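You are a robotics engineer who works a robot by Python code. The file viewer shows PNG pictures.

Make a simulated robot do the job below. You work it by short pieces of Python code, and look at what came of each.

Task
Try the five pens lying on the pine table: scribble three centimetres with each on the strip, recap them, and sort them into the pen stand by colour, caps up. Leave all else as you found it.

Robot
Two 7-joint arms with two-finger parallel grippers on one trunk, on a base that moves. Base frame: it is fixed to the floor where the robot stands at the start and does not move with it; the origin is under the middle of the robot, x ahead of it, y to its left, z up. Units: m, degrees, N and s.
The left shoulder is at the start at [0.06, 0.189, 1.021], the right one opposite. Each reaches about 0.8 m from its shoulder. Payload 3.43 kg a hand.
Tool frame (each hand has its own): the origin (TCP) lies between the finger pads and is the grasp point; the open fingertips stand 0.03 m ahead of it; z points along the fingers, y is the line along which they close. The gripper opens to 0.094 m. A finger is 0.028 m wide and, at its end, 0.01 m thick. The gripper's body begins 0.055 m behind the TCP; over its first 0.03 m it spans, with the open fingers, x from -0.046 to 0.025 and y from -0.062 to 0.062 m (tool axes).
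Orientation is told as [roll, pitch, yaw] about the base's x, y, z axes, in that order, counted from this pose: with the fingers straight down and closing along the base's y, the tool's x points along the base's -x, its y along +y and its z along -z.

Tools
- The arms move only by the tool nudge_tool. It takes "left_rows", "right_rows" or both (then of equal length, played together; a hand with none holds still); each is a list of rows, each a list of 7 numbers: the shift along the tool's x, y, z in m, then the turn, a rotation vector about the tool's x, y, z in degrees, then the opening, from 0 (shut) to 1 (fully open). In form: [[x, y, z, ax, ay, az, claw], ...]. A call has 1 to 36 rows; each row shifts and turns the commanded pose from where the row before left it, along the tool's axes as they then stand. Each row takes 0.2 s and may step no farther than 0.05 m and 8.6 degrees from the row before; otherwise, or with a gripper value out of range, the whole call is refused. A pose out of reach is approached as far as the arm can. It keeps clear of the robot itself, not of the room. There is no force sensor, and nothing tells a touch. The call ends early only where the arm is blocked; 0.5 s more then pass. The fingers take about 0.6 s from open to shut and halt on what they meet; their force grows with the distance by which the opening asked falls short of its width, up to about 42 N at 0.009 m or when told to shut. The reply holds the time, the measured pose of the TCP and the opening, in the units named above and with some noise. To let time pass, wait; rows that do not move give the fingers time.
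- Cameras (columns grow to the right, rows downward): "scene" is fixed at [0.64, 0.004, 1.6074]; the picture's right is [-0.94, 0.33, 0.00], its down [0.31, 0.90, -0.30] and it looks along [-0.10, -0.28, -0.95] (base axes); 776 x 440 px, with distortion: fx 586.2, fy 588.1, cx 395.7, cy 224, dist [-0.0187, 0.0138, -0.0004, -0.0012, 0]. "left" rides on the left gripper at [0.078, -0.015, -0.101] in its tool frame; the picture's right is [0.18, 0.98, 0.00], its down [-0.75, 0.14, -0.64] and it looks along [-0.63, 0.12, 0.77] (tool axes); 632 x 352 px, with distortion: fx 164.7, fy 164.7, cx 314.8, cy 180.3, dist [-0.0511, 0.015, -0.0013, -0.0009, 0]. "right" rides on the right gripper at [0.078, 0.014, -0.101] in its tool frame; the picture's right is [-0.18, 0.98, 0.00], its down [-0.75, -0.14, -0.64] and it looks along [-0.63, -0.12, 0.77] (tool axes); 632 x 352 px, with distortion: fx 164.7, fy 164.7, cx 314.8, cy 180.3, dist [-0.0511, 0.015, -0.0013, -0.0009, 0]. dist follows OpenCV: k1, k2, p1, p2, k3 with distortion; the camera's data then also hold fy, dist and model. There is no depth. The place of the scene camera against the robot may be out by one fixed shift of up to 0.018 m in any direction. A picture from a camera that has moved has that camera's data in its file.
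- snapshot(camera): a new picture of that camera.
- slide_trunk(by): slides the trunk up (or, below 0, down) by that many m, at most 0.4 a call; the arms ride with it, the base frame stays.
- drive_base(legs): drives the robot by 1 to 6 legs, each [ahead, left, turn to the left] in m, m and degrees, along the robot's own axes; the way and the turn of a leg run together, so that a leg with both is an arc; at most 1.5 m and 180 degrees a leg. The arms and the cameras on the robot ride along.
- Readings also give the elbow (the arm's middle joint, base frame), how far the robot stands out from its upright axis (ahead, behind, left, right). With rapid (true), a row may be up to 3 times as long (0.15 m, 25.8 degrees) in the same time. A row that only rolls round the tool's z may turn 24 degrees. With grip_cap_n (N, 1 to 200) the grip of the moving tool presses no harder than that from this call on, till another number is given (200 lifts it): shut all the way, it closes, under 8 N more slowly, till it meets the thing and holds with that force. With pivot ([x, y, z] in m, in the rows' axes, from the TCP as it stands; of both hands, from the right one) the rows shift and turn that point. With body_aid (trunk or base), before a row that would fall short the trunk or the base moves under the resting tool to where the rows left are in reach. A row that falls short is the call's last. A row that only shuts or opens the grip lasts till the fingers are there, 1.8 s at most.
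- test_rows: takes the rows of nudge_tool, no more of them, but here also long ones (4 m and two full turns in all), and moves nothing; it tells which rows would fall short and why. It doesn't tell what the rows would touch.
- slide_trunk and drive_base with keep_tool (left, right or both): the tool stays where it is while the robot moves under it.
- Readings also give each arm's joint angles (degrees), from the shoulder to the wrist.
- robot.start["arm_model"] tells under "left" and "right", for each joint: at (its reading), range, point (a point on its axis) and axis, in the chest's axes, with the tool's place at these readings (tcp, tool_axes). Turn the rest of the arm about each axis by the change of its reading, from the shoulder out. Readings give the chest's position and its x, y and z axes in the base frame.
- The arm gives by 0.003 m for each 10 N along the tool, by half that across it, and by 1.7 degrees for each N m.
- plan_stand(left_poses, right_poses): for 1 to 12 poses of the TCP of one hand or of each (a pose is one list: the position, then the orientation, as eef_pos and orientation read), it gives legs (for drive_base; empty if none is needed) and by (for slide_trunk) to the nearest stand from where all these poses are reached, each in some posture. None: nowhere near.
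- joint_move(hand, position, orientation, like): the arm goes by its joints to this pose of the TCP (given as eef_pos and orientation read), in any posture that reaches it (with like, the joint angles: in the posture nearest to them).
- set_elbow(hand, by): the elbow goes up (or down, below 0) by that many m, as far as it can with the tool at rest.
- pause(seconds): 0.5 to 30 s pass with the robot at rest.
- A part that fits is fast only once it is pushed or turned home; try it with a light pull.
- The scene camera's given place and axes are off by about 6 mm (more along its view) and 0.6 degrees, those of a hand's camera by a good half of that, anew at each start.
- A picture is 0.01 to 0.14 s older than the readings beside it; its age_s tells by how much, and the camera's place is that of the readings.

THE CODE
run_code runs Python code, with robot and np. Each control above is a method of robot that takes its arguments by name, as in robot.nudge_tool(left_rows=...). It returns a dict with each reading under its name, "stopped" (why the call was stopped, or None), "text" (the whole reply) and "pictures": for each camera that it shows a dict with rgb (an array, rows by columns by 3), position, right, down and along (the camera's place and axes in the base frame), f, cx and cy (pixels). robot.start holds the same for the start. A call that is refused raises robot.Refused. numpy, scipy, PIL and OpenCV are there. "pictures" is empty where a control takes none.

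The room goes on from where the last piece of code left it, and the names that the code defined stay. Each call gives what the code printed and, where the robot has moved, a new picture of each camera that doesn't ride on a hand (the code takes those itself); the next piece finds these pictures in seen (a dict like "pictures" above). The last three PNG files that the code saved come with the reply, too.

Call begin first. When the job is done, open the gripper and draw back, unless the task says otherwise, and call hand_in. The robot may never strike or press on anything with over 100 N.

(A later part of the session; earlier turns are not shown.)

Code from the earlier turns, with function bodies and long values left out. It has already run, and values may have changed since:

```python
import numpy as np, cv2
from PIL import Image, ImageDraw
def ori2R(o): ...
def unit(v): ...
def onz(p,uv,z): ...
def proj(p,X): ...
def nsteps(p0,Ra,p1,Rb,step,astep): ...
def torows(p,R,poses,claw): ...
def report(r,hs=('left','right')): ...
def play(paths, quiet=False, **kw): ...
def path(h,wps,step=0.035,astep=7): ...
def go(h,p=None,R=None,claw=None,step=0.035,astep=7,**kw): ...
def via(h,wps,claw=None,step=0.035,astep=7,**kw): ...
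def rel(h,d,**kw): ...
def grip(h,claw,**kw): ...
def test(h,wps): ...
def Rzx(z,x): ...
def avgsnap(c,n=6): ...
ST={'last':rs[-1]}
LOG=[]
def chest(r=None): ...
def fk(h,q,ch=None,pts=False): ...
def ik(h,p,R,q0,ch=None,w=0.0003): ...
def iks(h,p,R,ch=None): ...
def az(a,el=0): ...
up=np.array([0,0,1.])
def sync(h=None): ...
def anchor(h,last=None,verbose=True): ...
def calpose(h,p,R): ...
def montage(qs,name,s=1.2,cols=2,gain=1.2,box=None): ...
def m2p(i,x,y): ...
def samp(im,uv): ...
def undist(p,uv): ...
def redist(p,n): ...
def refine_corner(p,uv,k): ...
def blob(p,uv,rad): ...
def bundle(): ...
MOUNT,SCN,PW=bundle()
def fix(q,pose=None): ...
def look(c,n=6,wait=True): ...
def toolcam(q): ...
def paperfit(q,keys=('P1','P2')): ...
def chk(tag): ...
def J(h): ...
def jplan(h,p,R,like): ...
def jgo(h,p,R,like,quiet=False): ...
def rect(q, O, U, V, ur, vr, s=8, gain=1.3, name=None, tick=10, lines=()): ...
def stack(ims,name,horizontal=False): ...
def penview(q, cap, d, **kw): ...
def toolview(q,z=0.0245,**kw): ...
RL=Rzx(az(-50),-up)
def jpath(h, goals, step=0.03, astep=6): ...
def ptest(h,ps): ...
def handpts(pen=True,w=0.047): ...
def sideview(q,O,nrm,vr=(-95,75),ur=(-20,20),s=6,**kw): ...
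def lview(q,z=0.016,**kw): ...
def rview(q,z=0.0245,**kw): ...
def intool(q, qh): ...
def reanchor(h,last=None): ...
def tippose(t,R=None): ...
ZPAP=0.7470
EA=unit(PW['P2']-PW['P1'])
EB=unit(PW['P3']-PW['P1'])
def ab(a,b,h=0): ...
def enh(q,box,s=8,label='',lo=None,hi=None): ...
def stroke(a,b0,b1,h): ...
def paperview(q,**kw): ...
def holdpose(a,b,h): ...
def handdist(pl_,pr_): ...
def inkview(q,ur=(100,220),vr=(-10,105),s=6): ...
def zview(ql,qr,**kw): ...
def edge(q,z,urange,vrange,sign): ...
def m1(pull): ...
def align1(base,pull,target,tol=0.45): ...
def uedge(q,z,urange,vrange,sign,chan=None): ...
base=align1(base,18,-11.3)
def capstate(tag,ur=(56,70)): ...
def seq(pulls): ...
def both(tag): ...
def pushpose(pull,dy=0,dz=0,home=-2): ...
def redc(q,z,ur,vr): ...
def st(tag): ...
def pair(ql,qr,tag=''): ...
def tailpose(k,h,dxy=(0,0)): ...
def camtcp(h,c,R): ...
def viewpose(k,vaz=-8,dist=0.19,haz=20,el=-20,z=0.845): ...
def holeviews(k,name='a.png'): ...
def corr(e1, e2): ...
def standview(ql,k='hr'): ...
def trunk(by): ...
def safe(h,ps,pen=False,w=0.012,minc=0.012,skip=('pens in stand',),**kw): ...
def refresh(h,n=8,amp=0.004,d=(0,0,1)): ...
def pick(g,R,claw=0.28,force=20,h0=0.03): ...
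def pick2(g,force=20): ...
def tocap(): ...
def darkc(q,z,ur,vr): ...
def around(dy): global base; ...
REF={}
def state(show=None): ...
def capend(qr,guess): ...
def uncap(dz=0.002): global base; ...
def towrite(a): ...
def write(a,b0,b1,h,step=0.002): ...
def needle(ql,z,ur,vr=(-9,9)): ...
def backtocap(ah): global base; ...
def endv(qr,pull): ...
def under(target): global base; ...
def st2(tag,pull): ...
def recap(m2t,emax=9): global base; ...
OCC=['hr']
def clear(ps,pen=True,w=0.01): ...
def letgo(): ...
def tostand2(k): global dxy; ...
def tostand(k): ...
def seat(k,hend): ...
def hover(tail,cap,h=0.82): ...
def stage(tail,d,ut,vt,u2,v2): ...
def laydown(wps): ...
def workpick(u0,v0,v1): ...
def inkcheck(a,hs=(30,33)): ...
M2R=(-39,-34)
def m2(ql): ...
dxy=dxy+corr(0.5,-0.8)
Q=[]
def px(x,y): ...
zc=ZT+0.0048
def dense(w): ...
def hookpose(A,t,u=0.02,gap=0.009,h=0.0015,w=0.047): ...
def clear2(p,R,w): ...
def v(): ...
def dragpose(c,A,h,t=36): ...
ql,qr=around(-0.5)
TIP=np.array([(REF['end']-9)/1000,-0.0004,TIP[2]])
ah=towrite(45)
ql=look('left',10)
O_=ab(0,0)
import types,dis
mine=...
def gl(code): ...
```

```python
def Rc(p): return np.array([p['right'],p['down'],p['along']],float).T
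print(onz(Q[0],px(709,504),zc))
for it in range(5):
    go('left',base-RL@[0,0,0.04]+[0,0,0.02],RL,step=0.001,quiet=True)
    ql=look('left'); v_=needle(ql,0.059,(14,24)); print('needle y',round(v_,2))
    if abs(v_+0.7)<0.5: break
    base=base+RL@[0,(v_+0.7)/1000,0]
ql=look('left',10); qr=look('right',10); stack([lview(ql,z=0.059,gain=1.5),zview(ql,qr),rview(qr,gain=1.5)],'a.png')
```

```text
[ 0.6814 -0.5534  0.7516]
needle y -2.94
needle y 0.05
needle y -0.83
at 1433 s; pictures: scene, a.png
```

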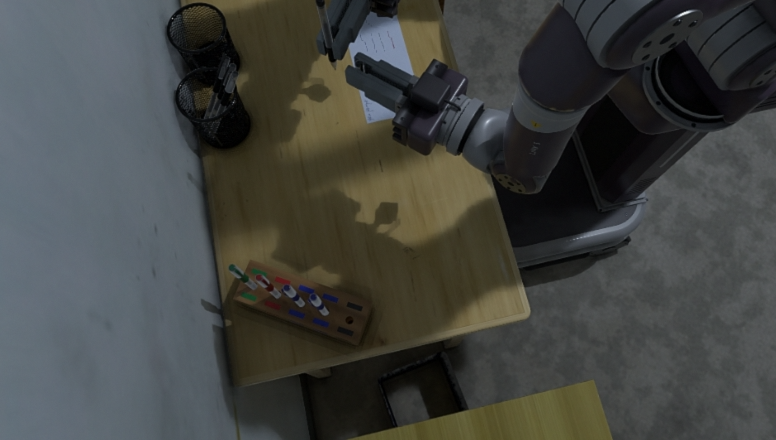

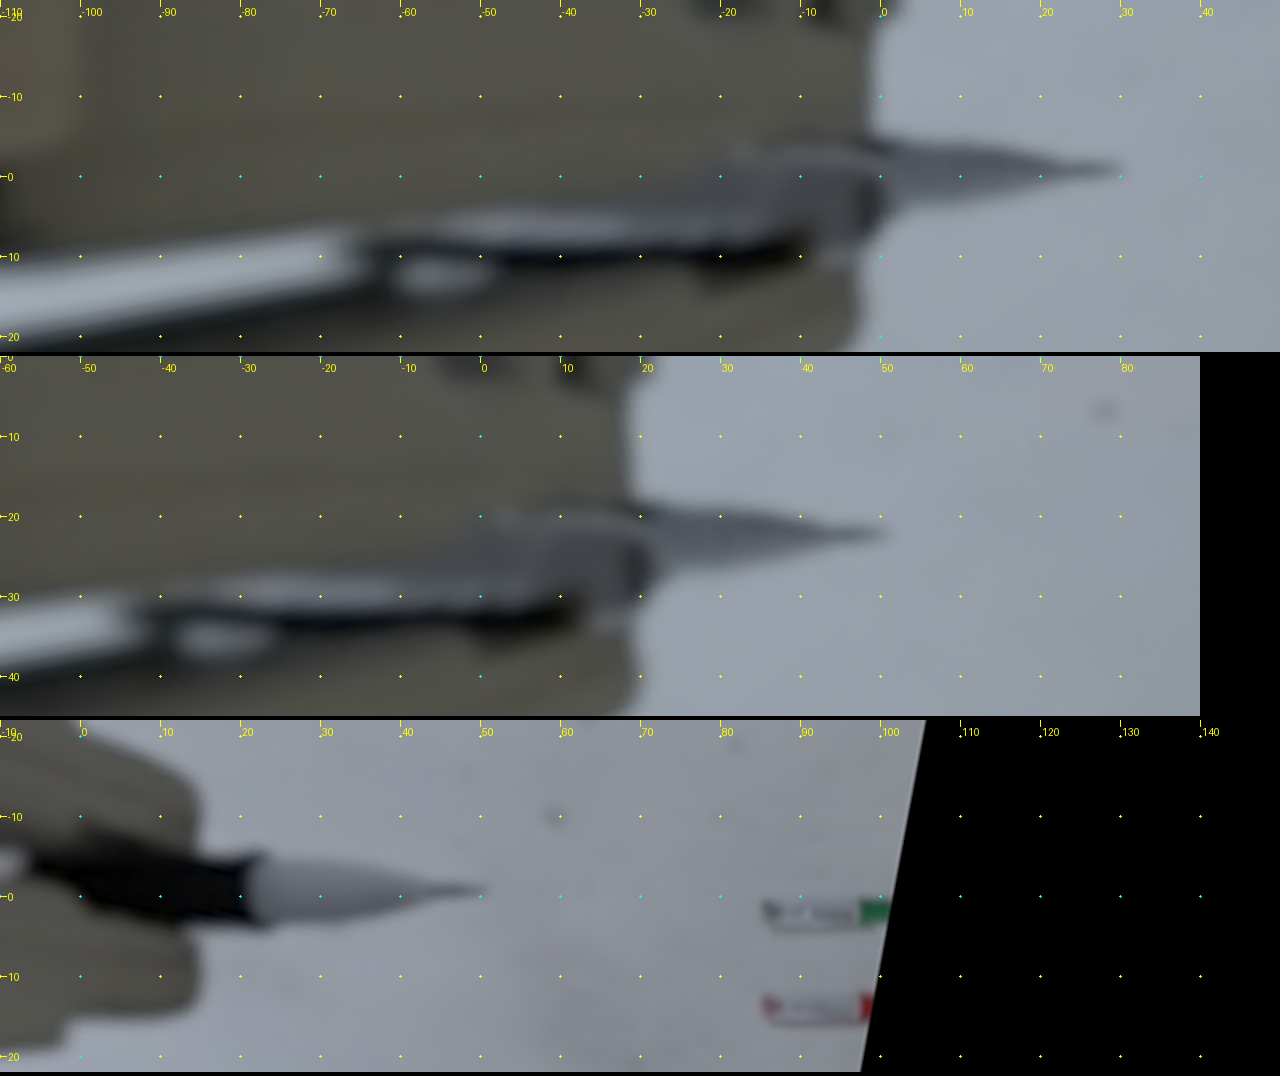

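```python
under(-12.6); print(REF['m1'],REF['m2'],REF['end'],M2R)
```

```text
m1 -12.07
  m1 -10.82  m1 -12.55
end (92.38, -0.42) then (89.28, -2.01) -14.52 home (60.87, -0.45) 0.0104
-12.67 4.32 60.87 (-39, -34)
at 1440 s; pictures: scene, a.png
```

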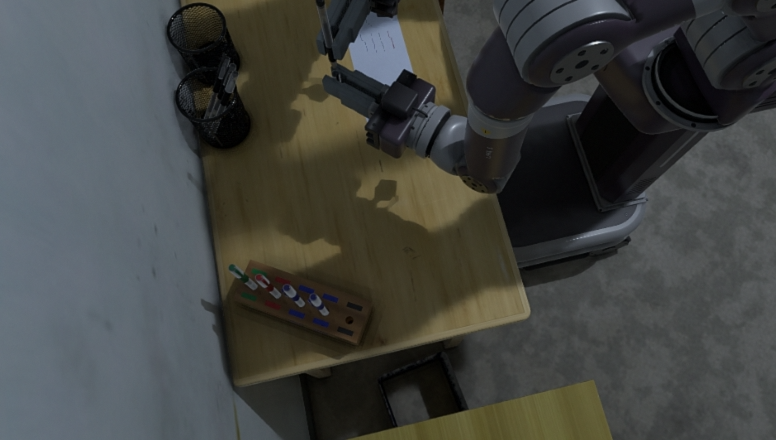

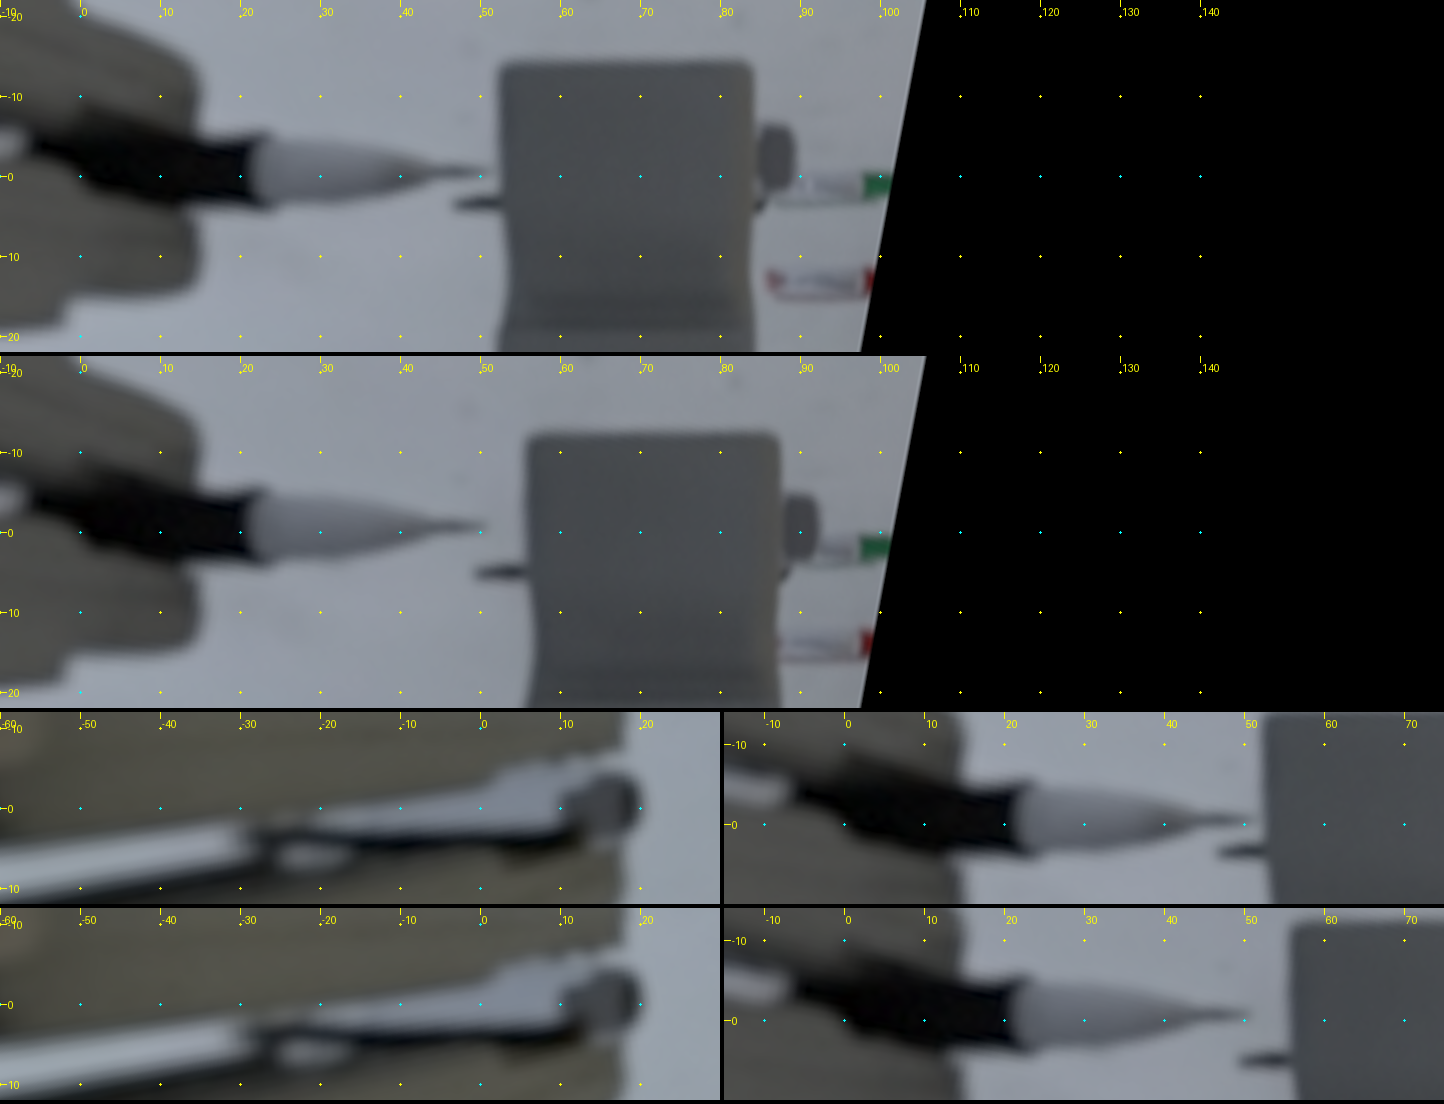

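```python
recap(4.35)
```

```text
18 end 77.9 endv -2.09 m2 3.67 z 0.9427 1.0003 w 0.0104
18 end 78.94 endv -0.91 m2 3.75 z 0.9396 1.0003 w 0.0104
12 end 73.52 endv 0.27 m2 4.87 z 0.9464 1.0003 w 0.0104
12 end 72.47 endv -0.84 m2 5.07 z 0.9464 1.0003 w 0.0104
6 end 66.83 endv -1.3 m2 4.66 z 0.9534 0.9997 w 0.0104
6 end 66.4 endv -1.12 m2 4.68 z 0.9534 0.9996 w 0.0104
6 end 66.69 endv -1.08 m2 4.66 z 0.9533 0.9996 w 0.0104
3 end 63.9 endv -0.27 m2 4.51 z 0.9567 0.9996 w 0.0104
push 0 end 61.46 endv -0.18 m2 4.38 z 0.9592 0.9996 w 0.0104
push 3 end 60.42 endv -0.16 m2 4.74 z 0.9585 1.0018 w 0.0104
push 6 end 60.31 endv -0.13 m2 4.71 z 0.9631 1.0033 w 0.0104
push 9 end 60.23 endv -0.11 m2 4.82 z 0.9656 1.0057 w 0.0104
push 3 end 60.49 endv -0.43 m2 4.83 z 0.9611 1.0016 w 0.0104
push 0 end 60.68 endv -0.54 m2 4.86 z 0.959 0.9997 w 0.0104
push -1 end 60.68 endv -0.58 m2 4.87 z 0.9574 0.9992 w 0.0104
push -2 end 60.68 endv -0.61 m2 4.9 z 0.957 0.9988 w 0.0104
push 0 end 60.66 endv -0.49 m2 4.93 z 0.9584 1.0008 w 0.0104
at 1464 s; pictures: scene, a.png
```

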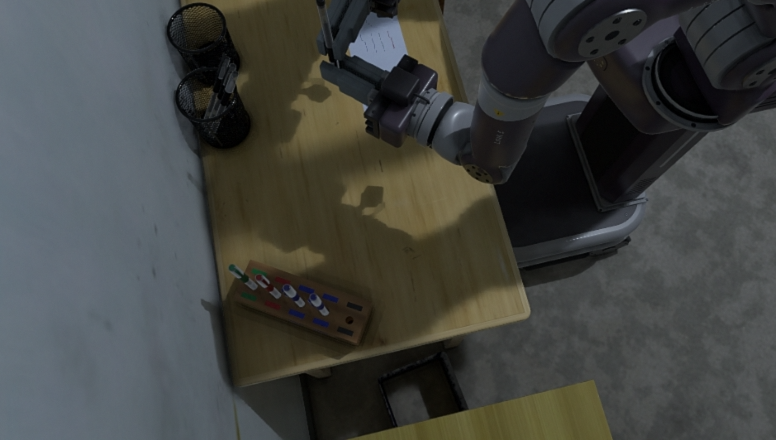

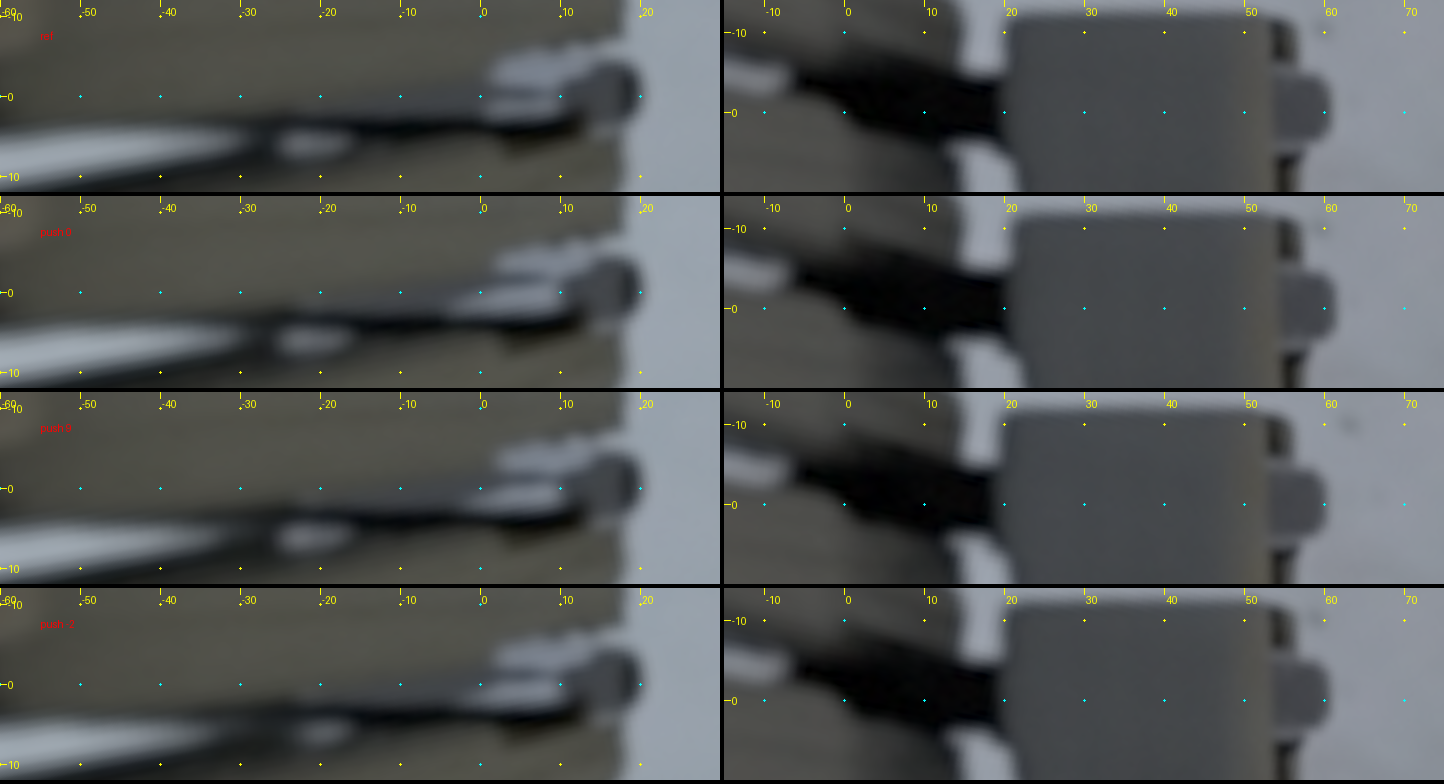

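```python
for e in (-1,-2,-2.7,-1,1,0):
    go('left',*pushpose(-e,0,0,home=0),step=0.001,astep=0.3,quiet=True); st2('push %.1f'%e,0)
```

```text
push -1.0 end 60.68 endv -0.57 m2 4.89 z 0.958 0.9999 w 0.0104
push -2.0 end 60.68 endv -0.61 m2 4.9 z 0.9576 0.9995 w 0.0104
push -2.7 end 64.77 endv 0.24 m2 4.66 z 0.9558 1.0007 w 0.0104
push -1.0 end 61.98 endv 0.05 m2 4.6 z 0.9576 1.0004 w 0.0104
push 1.0 end 60.42 endv 0.05 m2 4.7 z 0.96 1.0008 w 0.0104
push 0.0 end 61.14 endv -0.02 m2 4.63 z 0.9574 1.0003 w 0.0104
at 1470 s; pictures: scene
```

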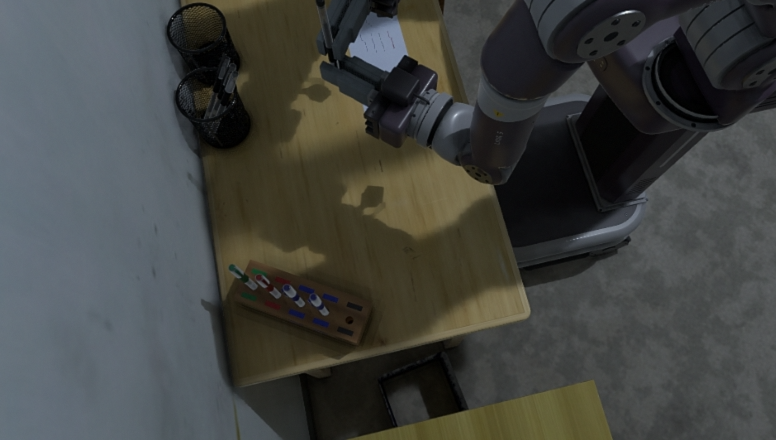

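```python
REF['end']=60.7; recap(4.5)
```

```text
18 end 79.12 endv -0.06 m2 4.12 z 0.9403 1.0004 w 0.0104
12 end 72.85 endv 0.83 m2 4.32 z 0.9473 1.0005 w 0.0104
12 end 72.65 endv -0.77 m2 4.37 z 0.947 1.0004 w 0.0104
6 end 66.74 endv -0.92 m2 4.83 z 0.9528 1.0004 w 0.0104
3 end 64.64 endv -1.14 m2 4.86 z 0.9553 1.0004 w 0.0104
3 end 63.61 endv -0.93 m2 4.68 z 0.9555 1.0004 w 0.0104
push 0 end 60.43 endv -0.69 m2 4.87 z 0.9589 1.0005 w 0.0104
push 3 end 60.27 endv -0.31 m2 4.73 z 0.9617 1.0014 w 0.0104
push 6 end 60.28 endv -0.21 m2 4.72 z 0.9648 1.0047 w 0.0104
push 9 end 60.2 endv -0.29 m2 4.68 z 0.9662 1.0074 w 0.0104
push 3 end 60.3 endv -0.26 m2 4.69 z 0.9624 1.0029 w 0.0104
push 0 end 60.64 endv -0.48 m2 4.73 z 0.9602 1.0016 w 0.0104
push -1 end 60.68 endv -0.53 m2 4.76 z 0.9598 1.0004 w 0.0104
push -2 end 60.68 endv -0.58 m2 4.74 z 0.9587 1.0006 w 0.0104
push 0 end 60.67 endv -0.49 m2 4.74 z 0.9596 1.0008 w 0.0104
at 1492 s; pictures: scene, a.png
```

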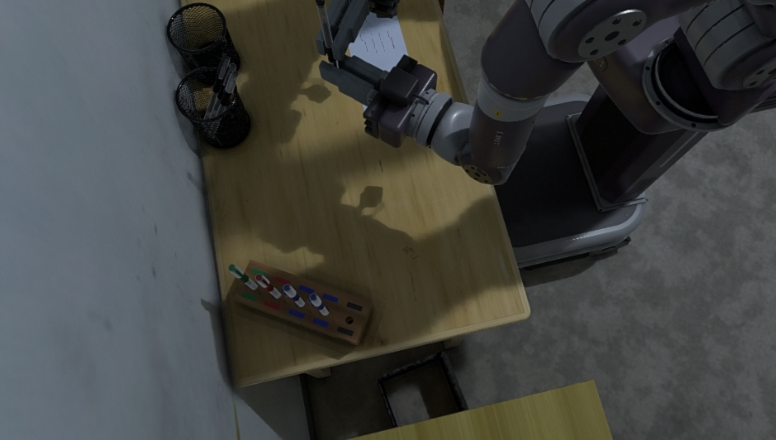

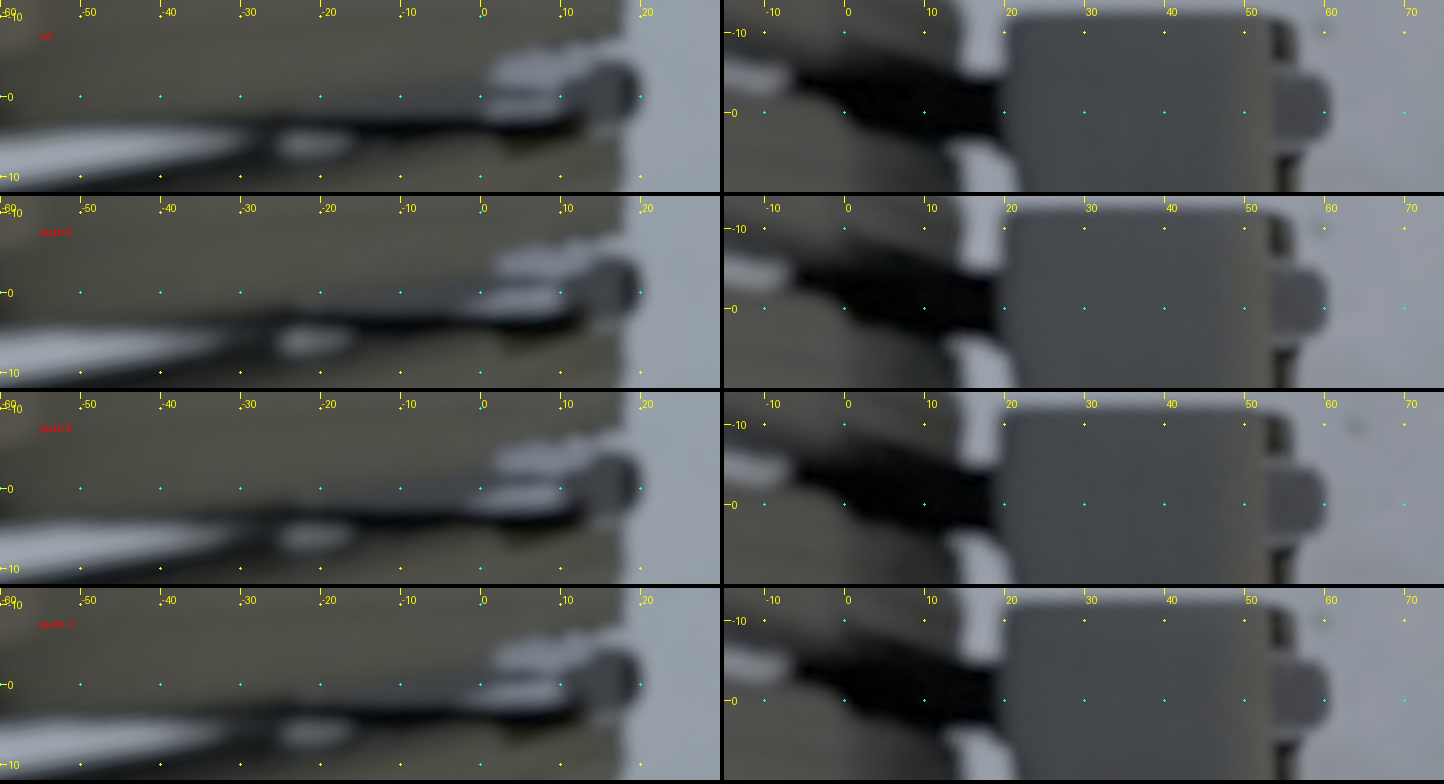

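```python
letgo(); k='hk'; tostand(k)
```

```text
end 60.58
every row is in reach {'table': 0.118, 'wall': 0.249, 'cups': 0.204, 'stand': 0.172, 'pens in stand': 0.171} hands 0.04
L [ 0.5194 -0.0503  1.0602] [-0.5, -79.8, -34.6] w 0.033 err mm [-0.6 -0.3  0.2] deg [ 0.   0.2 -0.1] J [67.4, 11.6, 41.3, 98.7, -100.4, -84.0, 28.3]
chest 1.0954 -> [0.1122, -0.4129, 1.0047]
L [ 0.5195 -0.0501  0.971 ] [-0.3, -79.8, -34.6] w 0.033 err mm [-0.5 -0.1  1.4] deg [0.1 0.2 0.1] J [67.3, 10.3, 43.3, 97.2, -100.4, -84.1, 29.1]
R [ 0.5557 -0.4299  0.9995] [-94.5, -89.8, 144.2] w 0.0092 err mm [ 1.4 -1.1 -0.1] deg [-0.1 -0.2 -0.3] J [-10.5, -5.4, 57.5, 104.1, -47.8, -73.6, 17.3]
every row is in reach {'table': 0.084, 'wall': 0.158, 'cups': 0.107, 'stand': 0.039, 'pens in stand': 0.014} hands 0.1
R [ 0.6621 -0.1548  0.9189] [139.4, 89.7, 17.0] w 0.0092 err mm [ 4.3 -0.4 -1.7] deg [ 0.1 -0.3 -0.4] J [-40.7, 46.2, 46.1, 42.5, -30.9, -49.5, -158.8]
anchor right 6 mm [ 2.59 -1.36 -1.2 ] sd [0.69 0.75 0.88] deg [ 0.148 -0.201 -0.217]
R [ 0.6573 -0.1562  0.8904] [22.1, 89.8, -99.9] w 0.0092 err mm [-0.5 -1.8 -0.2] deg [-0.2  0.  -0. ] J [-40.8, 49.5, 46.7, 41.1, -30.3, -51.3, -160.0]
every row is in reach {'table': 0.066, 'wall': 0.229, 'cups': 0.383, 'stand': 0.089, 'pens in stand': 0.118} hands 0.053
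L [ 0.5924 -0.0521  0.8818] [0.1, -70.0, 20.0] w 0.0023 err mm [-1.   0.4 -1. ] deg [0.  0.  0.1] J [33.1, 4.9, 61.6, 105.1, -7.5, -61.7, 1.1]
at 1520 s; pictures: scene, c.png, a.png
```

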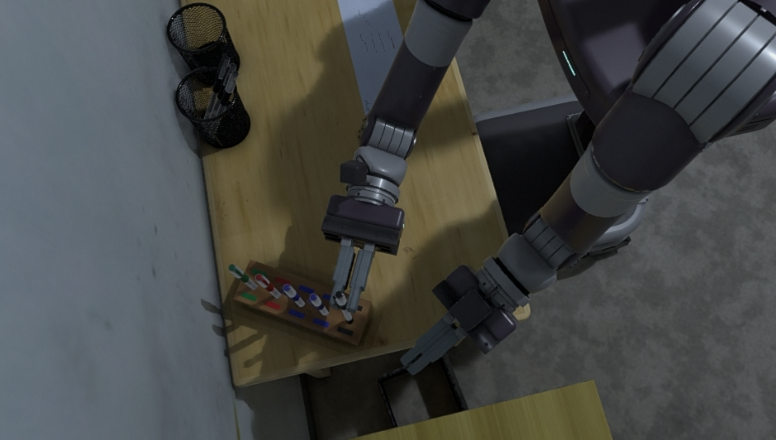

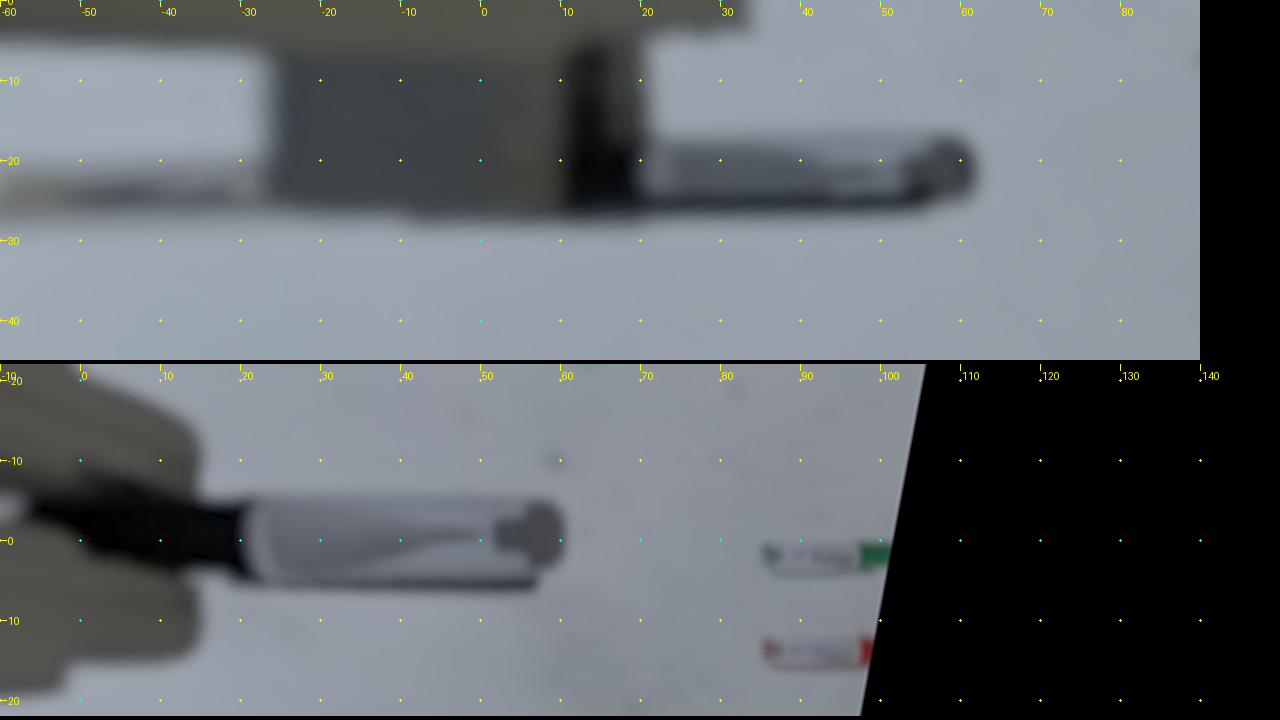

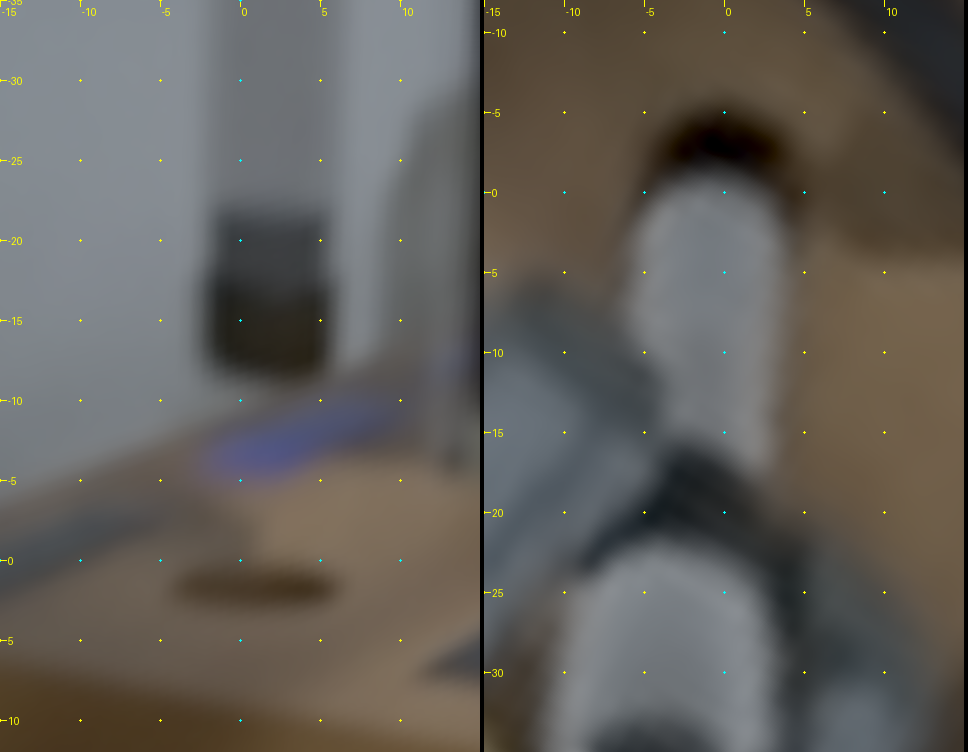

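```python
dxy=dxy+corr(0.5,-0.3); print(dxy); go('right',tailpose(k,-0.5,dxy),step=0.0015); holeviews(k)
```

```text
[0.0002 0.0005]
R [ 0.6584 -0.156   0.8815] [22.9, 89.9, -99.0] w 0.0092 err mm [ 0.4 -2.   1.4] deg [-0.1  0.   0.1] J [-41.1, 53.0, 47.0, 37.6, -29.9, -51.6, -160.5]
at 1522 s; pictures: scene, a.png
```

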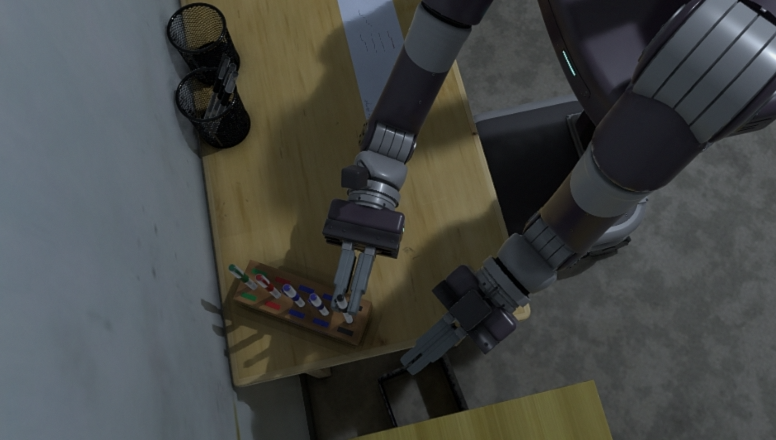

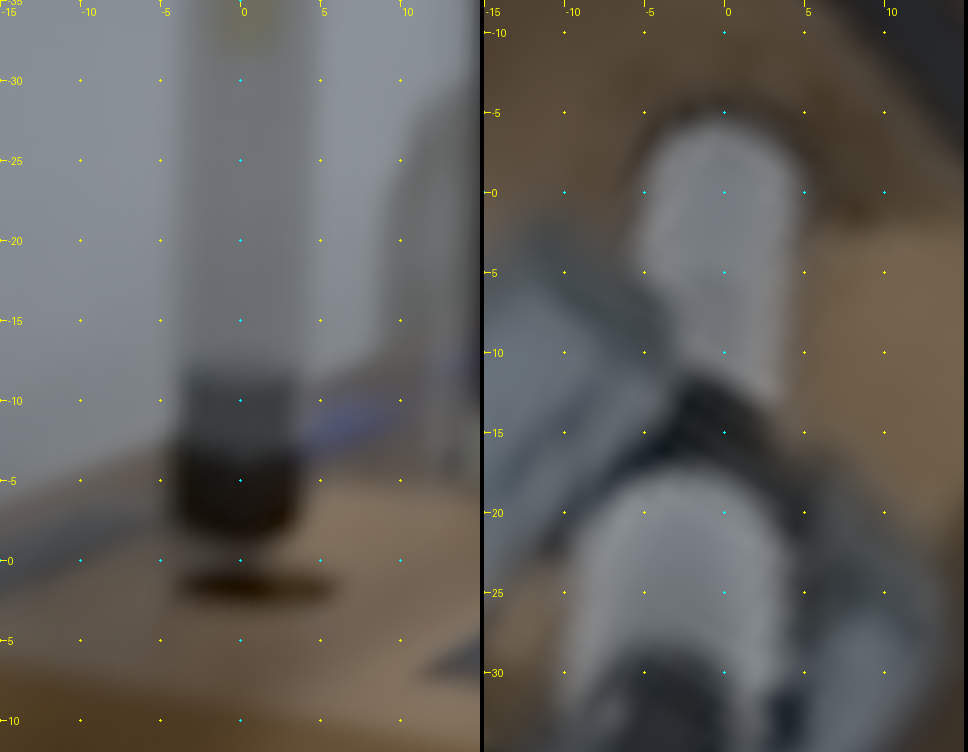

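```python
dxy=dxy+corr(-1.1,0.1); print(dxy); go('right',tailpose(k,-1,dxy),step=0.001); holeviews(k); Image.open('a.png').save('b.png'); go('right',tailpose(k,-8,dxy),step=0.001); holeviews(k)
```

```text
[ 0.0003 -0.0007]
R [ 0.6568 -0.155   0.8803] [22.6, 89.9, -99.4] w 0.0092 err mm [-1.4  0.1  0.7] deg [-0.1  0.  -0. ] J [-40.9, 53.2, 47.0, 37.5, -30.0, -51.7, -160.5]
R [ 0.6565 -0.1554  0.8733] [23.2, 89.8, -98.8] w 0.0092 err mm [-1.7 -0.3  0.7] deg [-0.2  0.  -0. ] J [-41.0, 54.3, 46.9, 37.0, -29.7, -52.1, -160.8]
at 1525 s; pictures: scene, b.png, a.png
```

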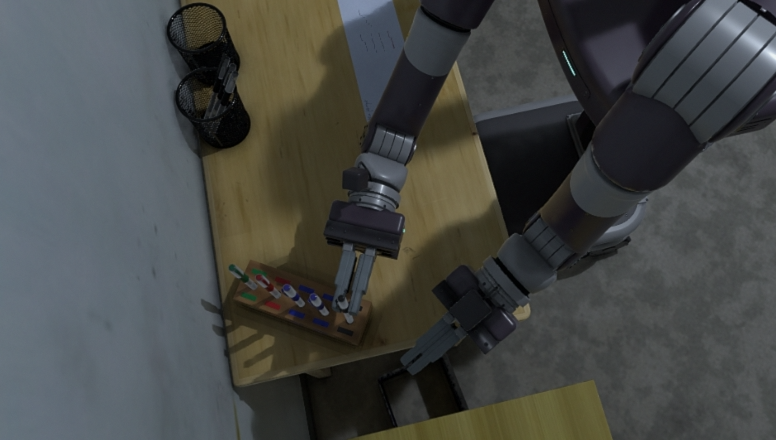

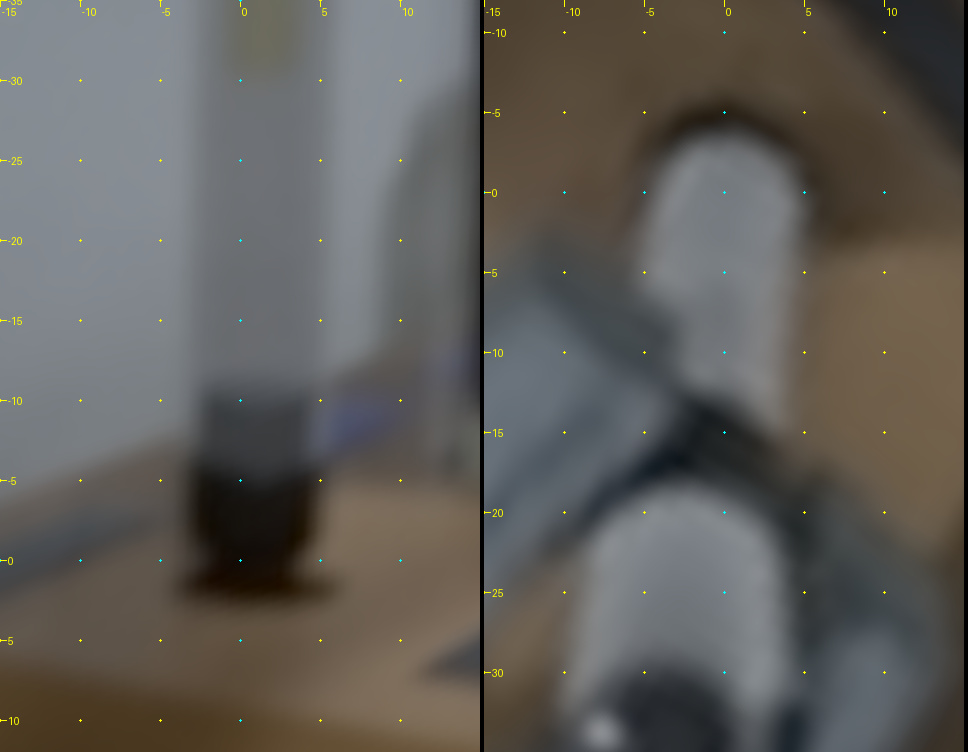

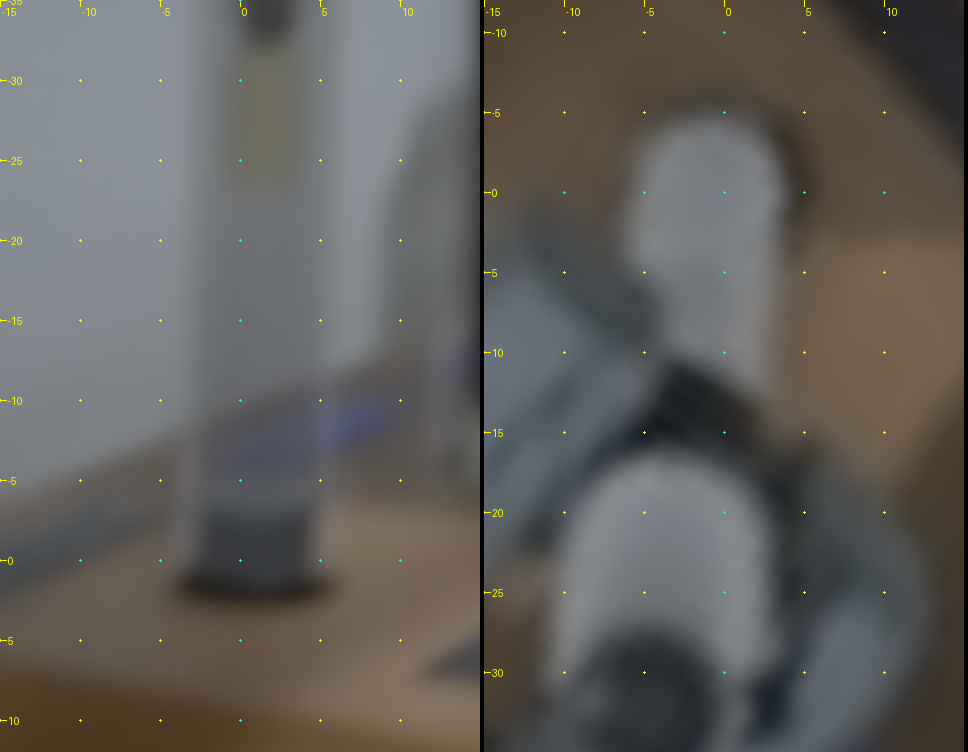

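```python
dxy=dxy+corr(0.3,-1.5); seat(k,-33); print(OCC)
```

```text
R [ 0.6601 -0.1546  0.8486] [13.3, 89.8, -108.7] w 0.0092 err mm [0.4 0.4 1. ] deg [-0.2  0.1  0. ] J [-40.9, 60.1, 44.7, 33.8, -29.8, -52.4, -160.9]
R [ 0.6608 -0.1548  0.8492] [9.1, 89.7, -112.9] w 0.0172 err mm [1.1 0.2 1.6] deg [-0.3  0.1 -0. ] J [-40.8, 60.3, 44.6, 33.7, -29.9, -52.3, -160.8]
every row is in reach {'table': 0.066, 'wall': 0.171, 'cups': 0.072, 'stand': 0.057, 'pens in stand': 0.035} hands 0.149
R [ 0.622  -0.3807  0.9521] [9.8, 89.5, -112.2] w 0.0172 err mm [ 2.  -0.7  2.1] deg [-0.5  0.2 -0. ] J [-14.1, 13.2, 67.3, 69.0, -54.2, -70.7, -155.8]
chest 1.0221 -> [0.1119, -0.4123, 1.0941]
L [ 0.5202 -0.0492  1.0452] [-1.4, -79.8, -33.6] w 0.0023 err mm [0.2 0.8 0.3] deg [-0.1  0.3  0. ] J [67.3, 12.4, 44.1, 96.8, -100.2, -83.7, 26.9]
R [ 0.6224 -0.3804  1.028 ] [7.7, 89.7, -114.3] w 0.0172 err mm [ 2.4 -0.4  3.1] deg [-0.3  0.1 -0. ] J [-14.2, 12.9, 67.0, 69.4, -54.2, -70.6, -155.6]
['hr', 'hg', 'hb1', 'hb2', 'hk']
at 1538 s; pictures: scene, b.png
```

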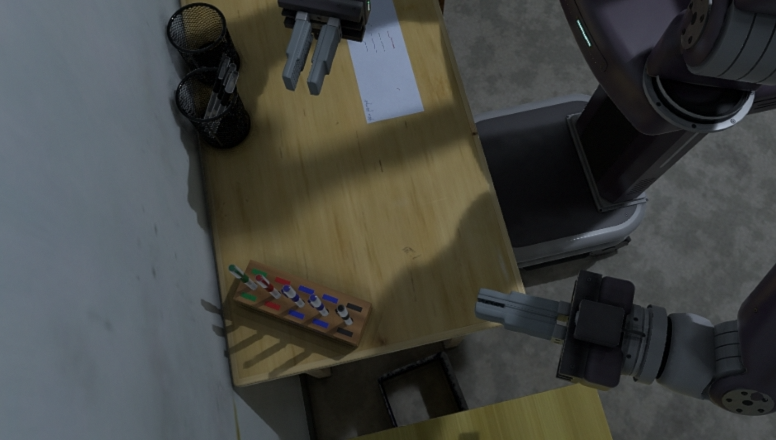

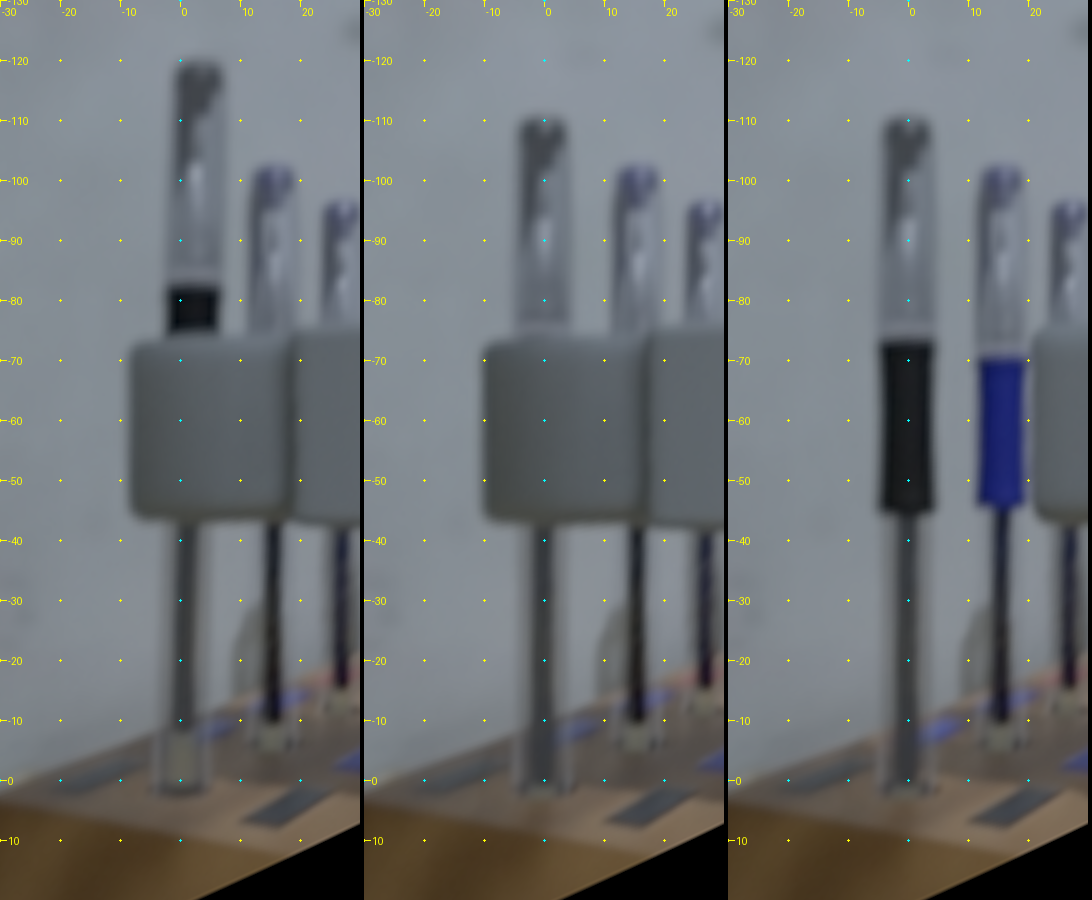

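```python
safe('right',path('right',[([0.60,-0.34,0.93],None)]),skip=())
qf=look('right',10)
mid=PW['hb1'].copy(); eu=unit(PW['hg']-PW['hk'])
rect(qf,mid,eu,-up,(-110,110),(-135,50),s=5,gain=1.6,name='a.png')
ps=jpath('right',[[-18,12,50,100,0,-65,-40],[-8,10,28,112,0,20,-10],([0.56,-0.70,0.88],ori2R([0,0,-7]),[10,30,25,90,0,35,-10])]); safe('right',ps)
ims=[]
for b_ in (150,200):
    p_=ab(45,b_)+np.array([0.035,0,0.085]); safe('right',path('right',[(p_,ori2R([0,0,-7]))]),skip=())
    q=look('right',10); ims.append(inkview(q,(115,240),(0,90),7))
stack(ims,'b.png')
```

```text
every row is in reach {'table': 0.133, 'wall': 0.179, 'cups': 0.1, 'stand': 0.188, 'pens in stand': 0.168} hands 0.253
R [ 0.6002 -0.34    0.932 ] [20.3, 89.7, -101.6] w 0.0172 err mm [0.2 0.  2. ] deg [-0.3  0.1  0.1] J [-21.1, 28.1, 71.5, 60.1, -44.8, -75.1, -165.9]
jpath 44 [ 7. 32. 25. 88.  0. 35. -6.] tcp [ 0.512 -0.7    0.88 ] [ 0.655 -0.345  1.019] cam min z 0.947
every row is in reach {'table': 0.103, 'wall': 0.123, 'cups': 0.073, 'stand': 0.19, 'pens in stand': 0.169} hands 0.258
R [ 0.5614 -0.6992  0.882 ] [-0.3, 0.0, -7.0] w 0.0172 err mm [1.4 0.8 2. ] deg [-0.3  0.   0. ] J [6.6, 27.0, 35.0, 80.7, -0.6, 37.3, -5.1]
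every row is in reach {'table': 0.055, 'wall': 0.19, 'cups': 0.117, 'stand': 0.337, 'pens in stand': 0.35} hands 0.435
R [ 0.5279 -0.5719  0.8342] [-0.3, -0.1, -6.9] w 0.0172 err mm [ 1.6 -1.   2.2] deg [-0.3 -0.1  0.1] J [-11.5, 25.8, 41.5, 86.7, -0.7, 25.9, 13.2]
every row is in reach {'table': 0.055, 'wall': 0.227, 'cups': 0.126, 'stand': 0.358, 'pens in stand': 0.372} hands 0.46
R [ 0.5248 -0.6219  0.8356] [-0.2, -0.1, -6.9] w 0.0172 err mm [ 3.6 -1.3  3.6] deg [-0.2 -0.1  0.1] J [-3.9, 24.6, 42.0, 88.2, -0.4, 25.0, 5.2]
at 1554 s; pictures: scene, a.png, b.png
```

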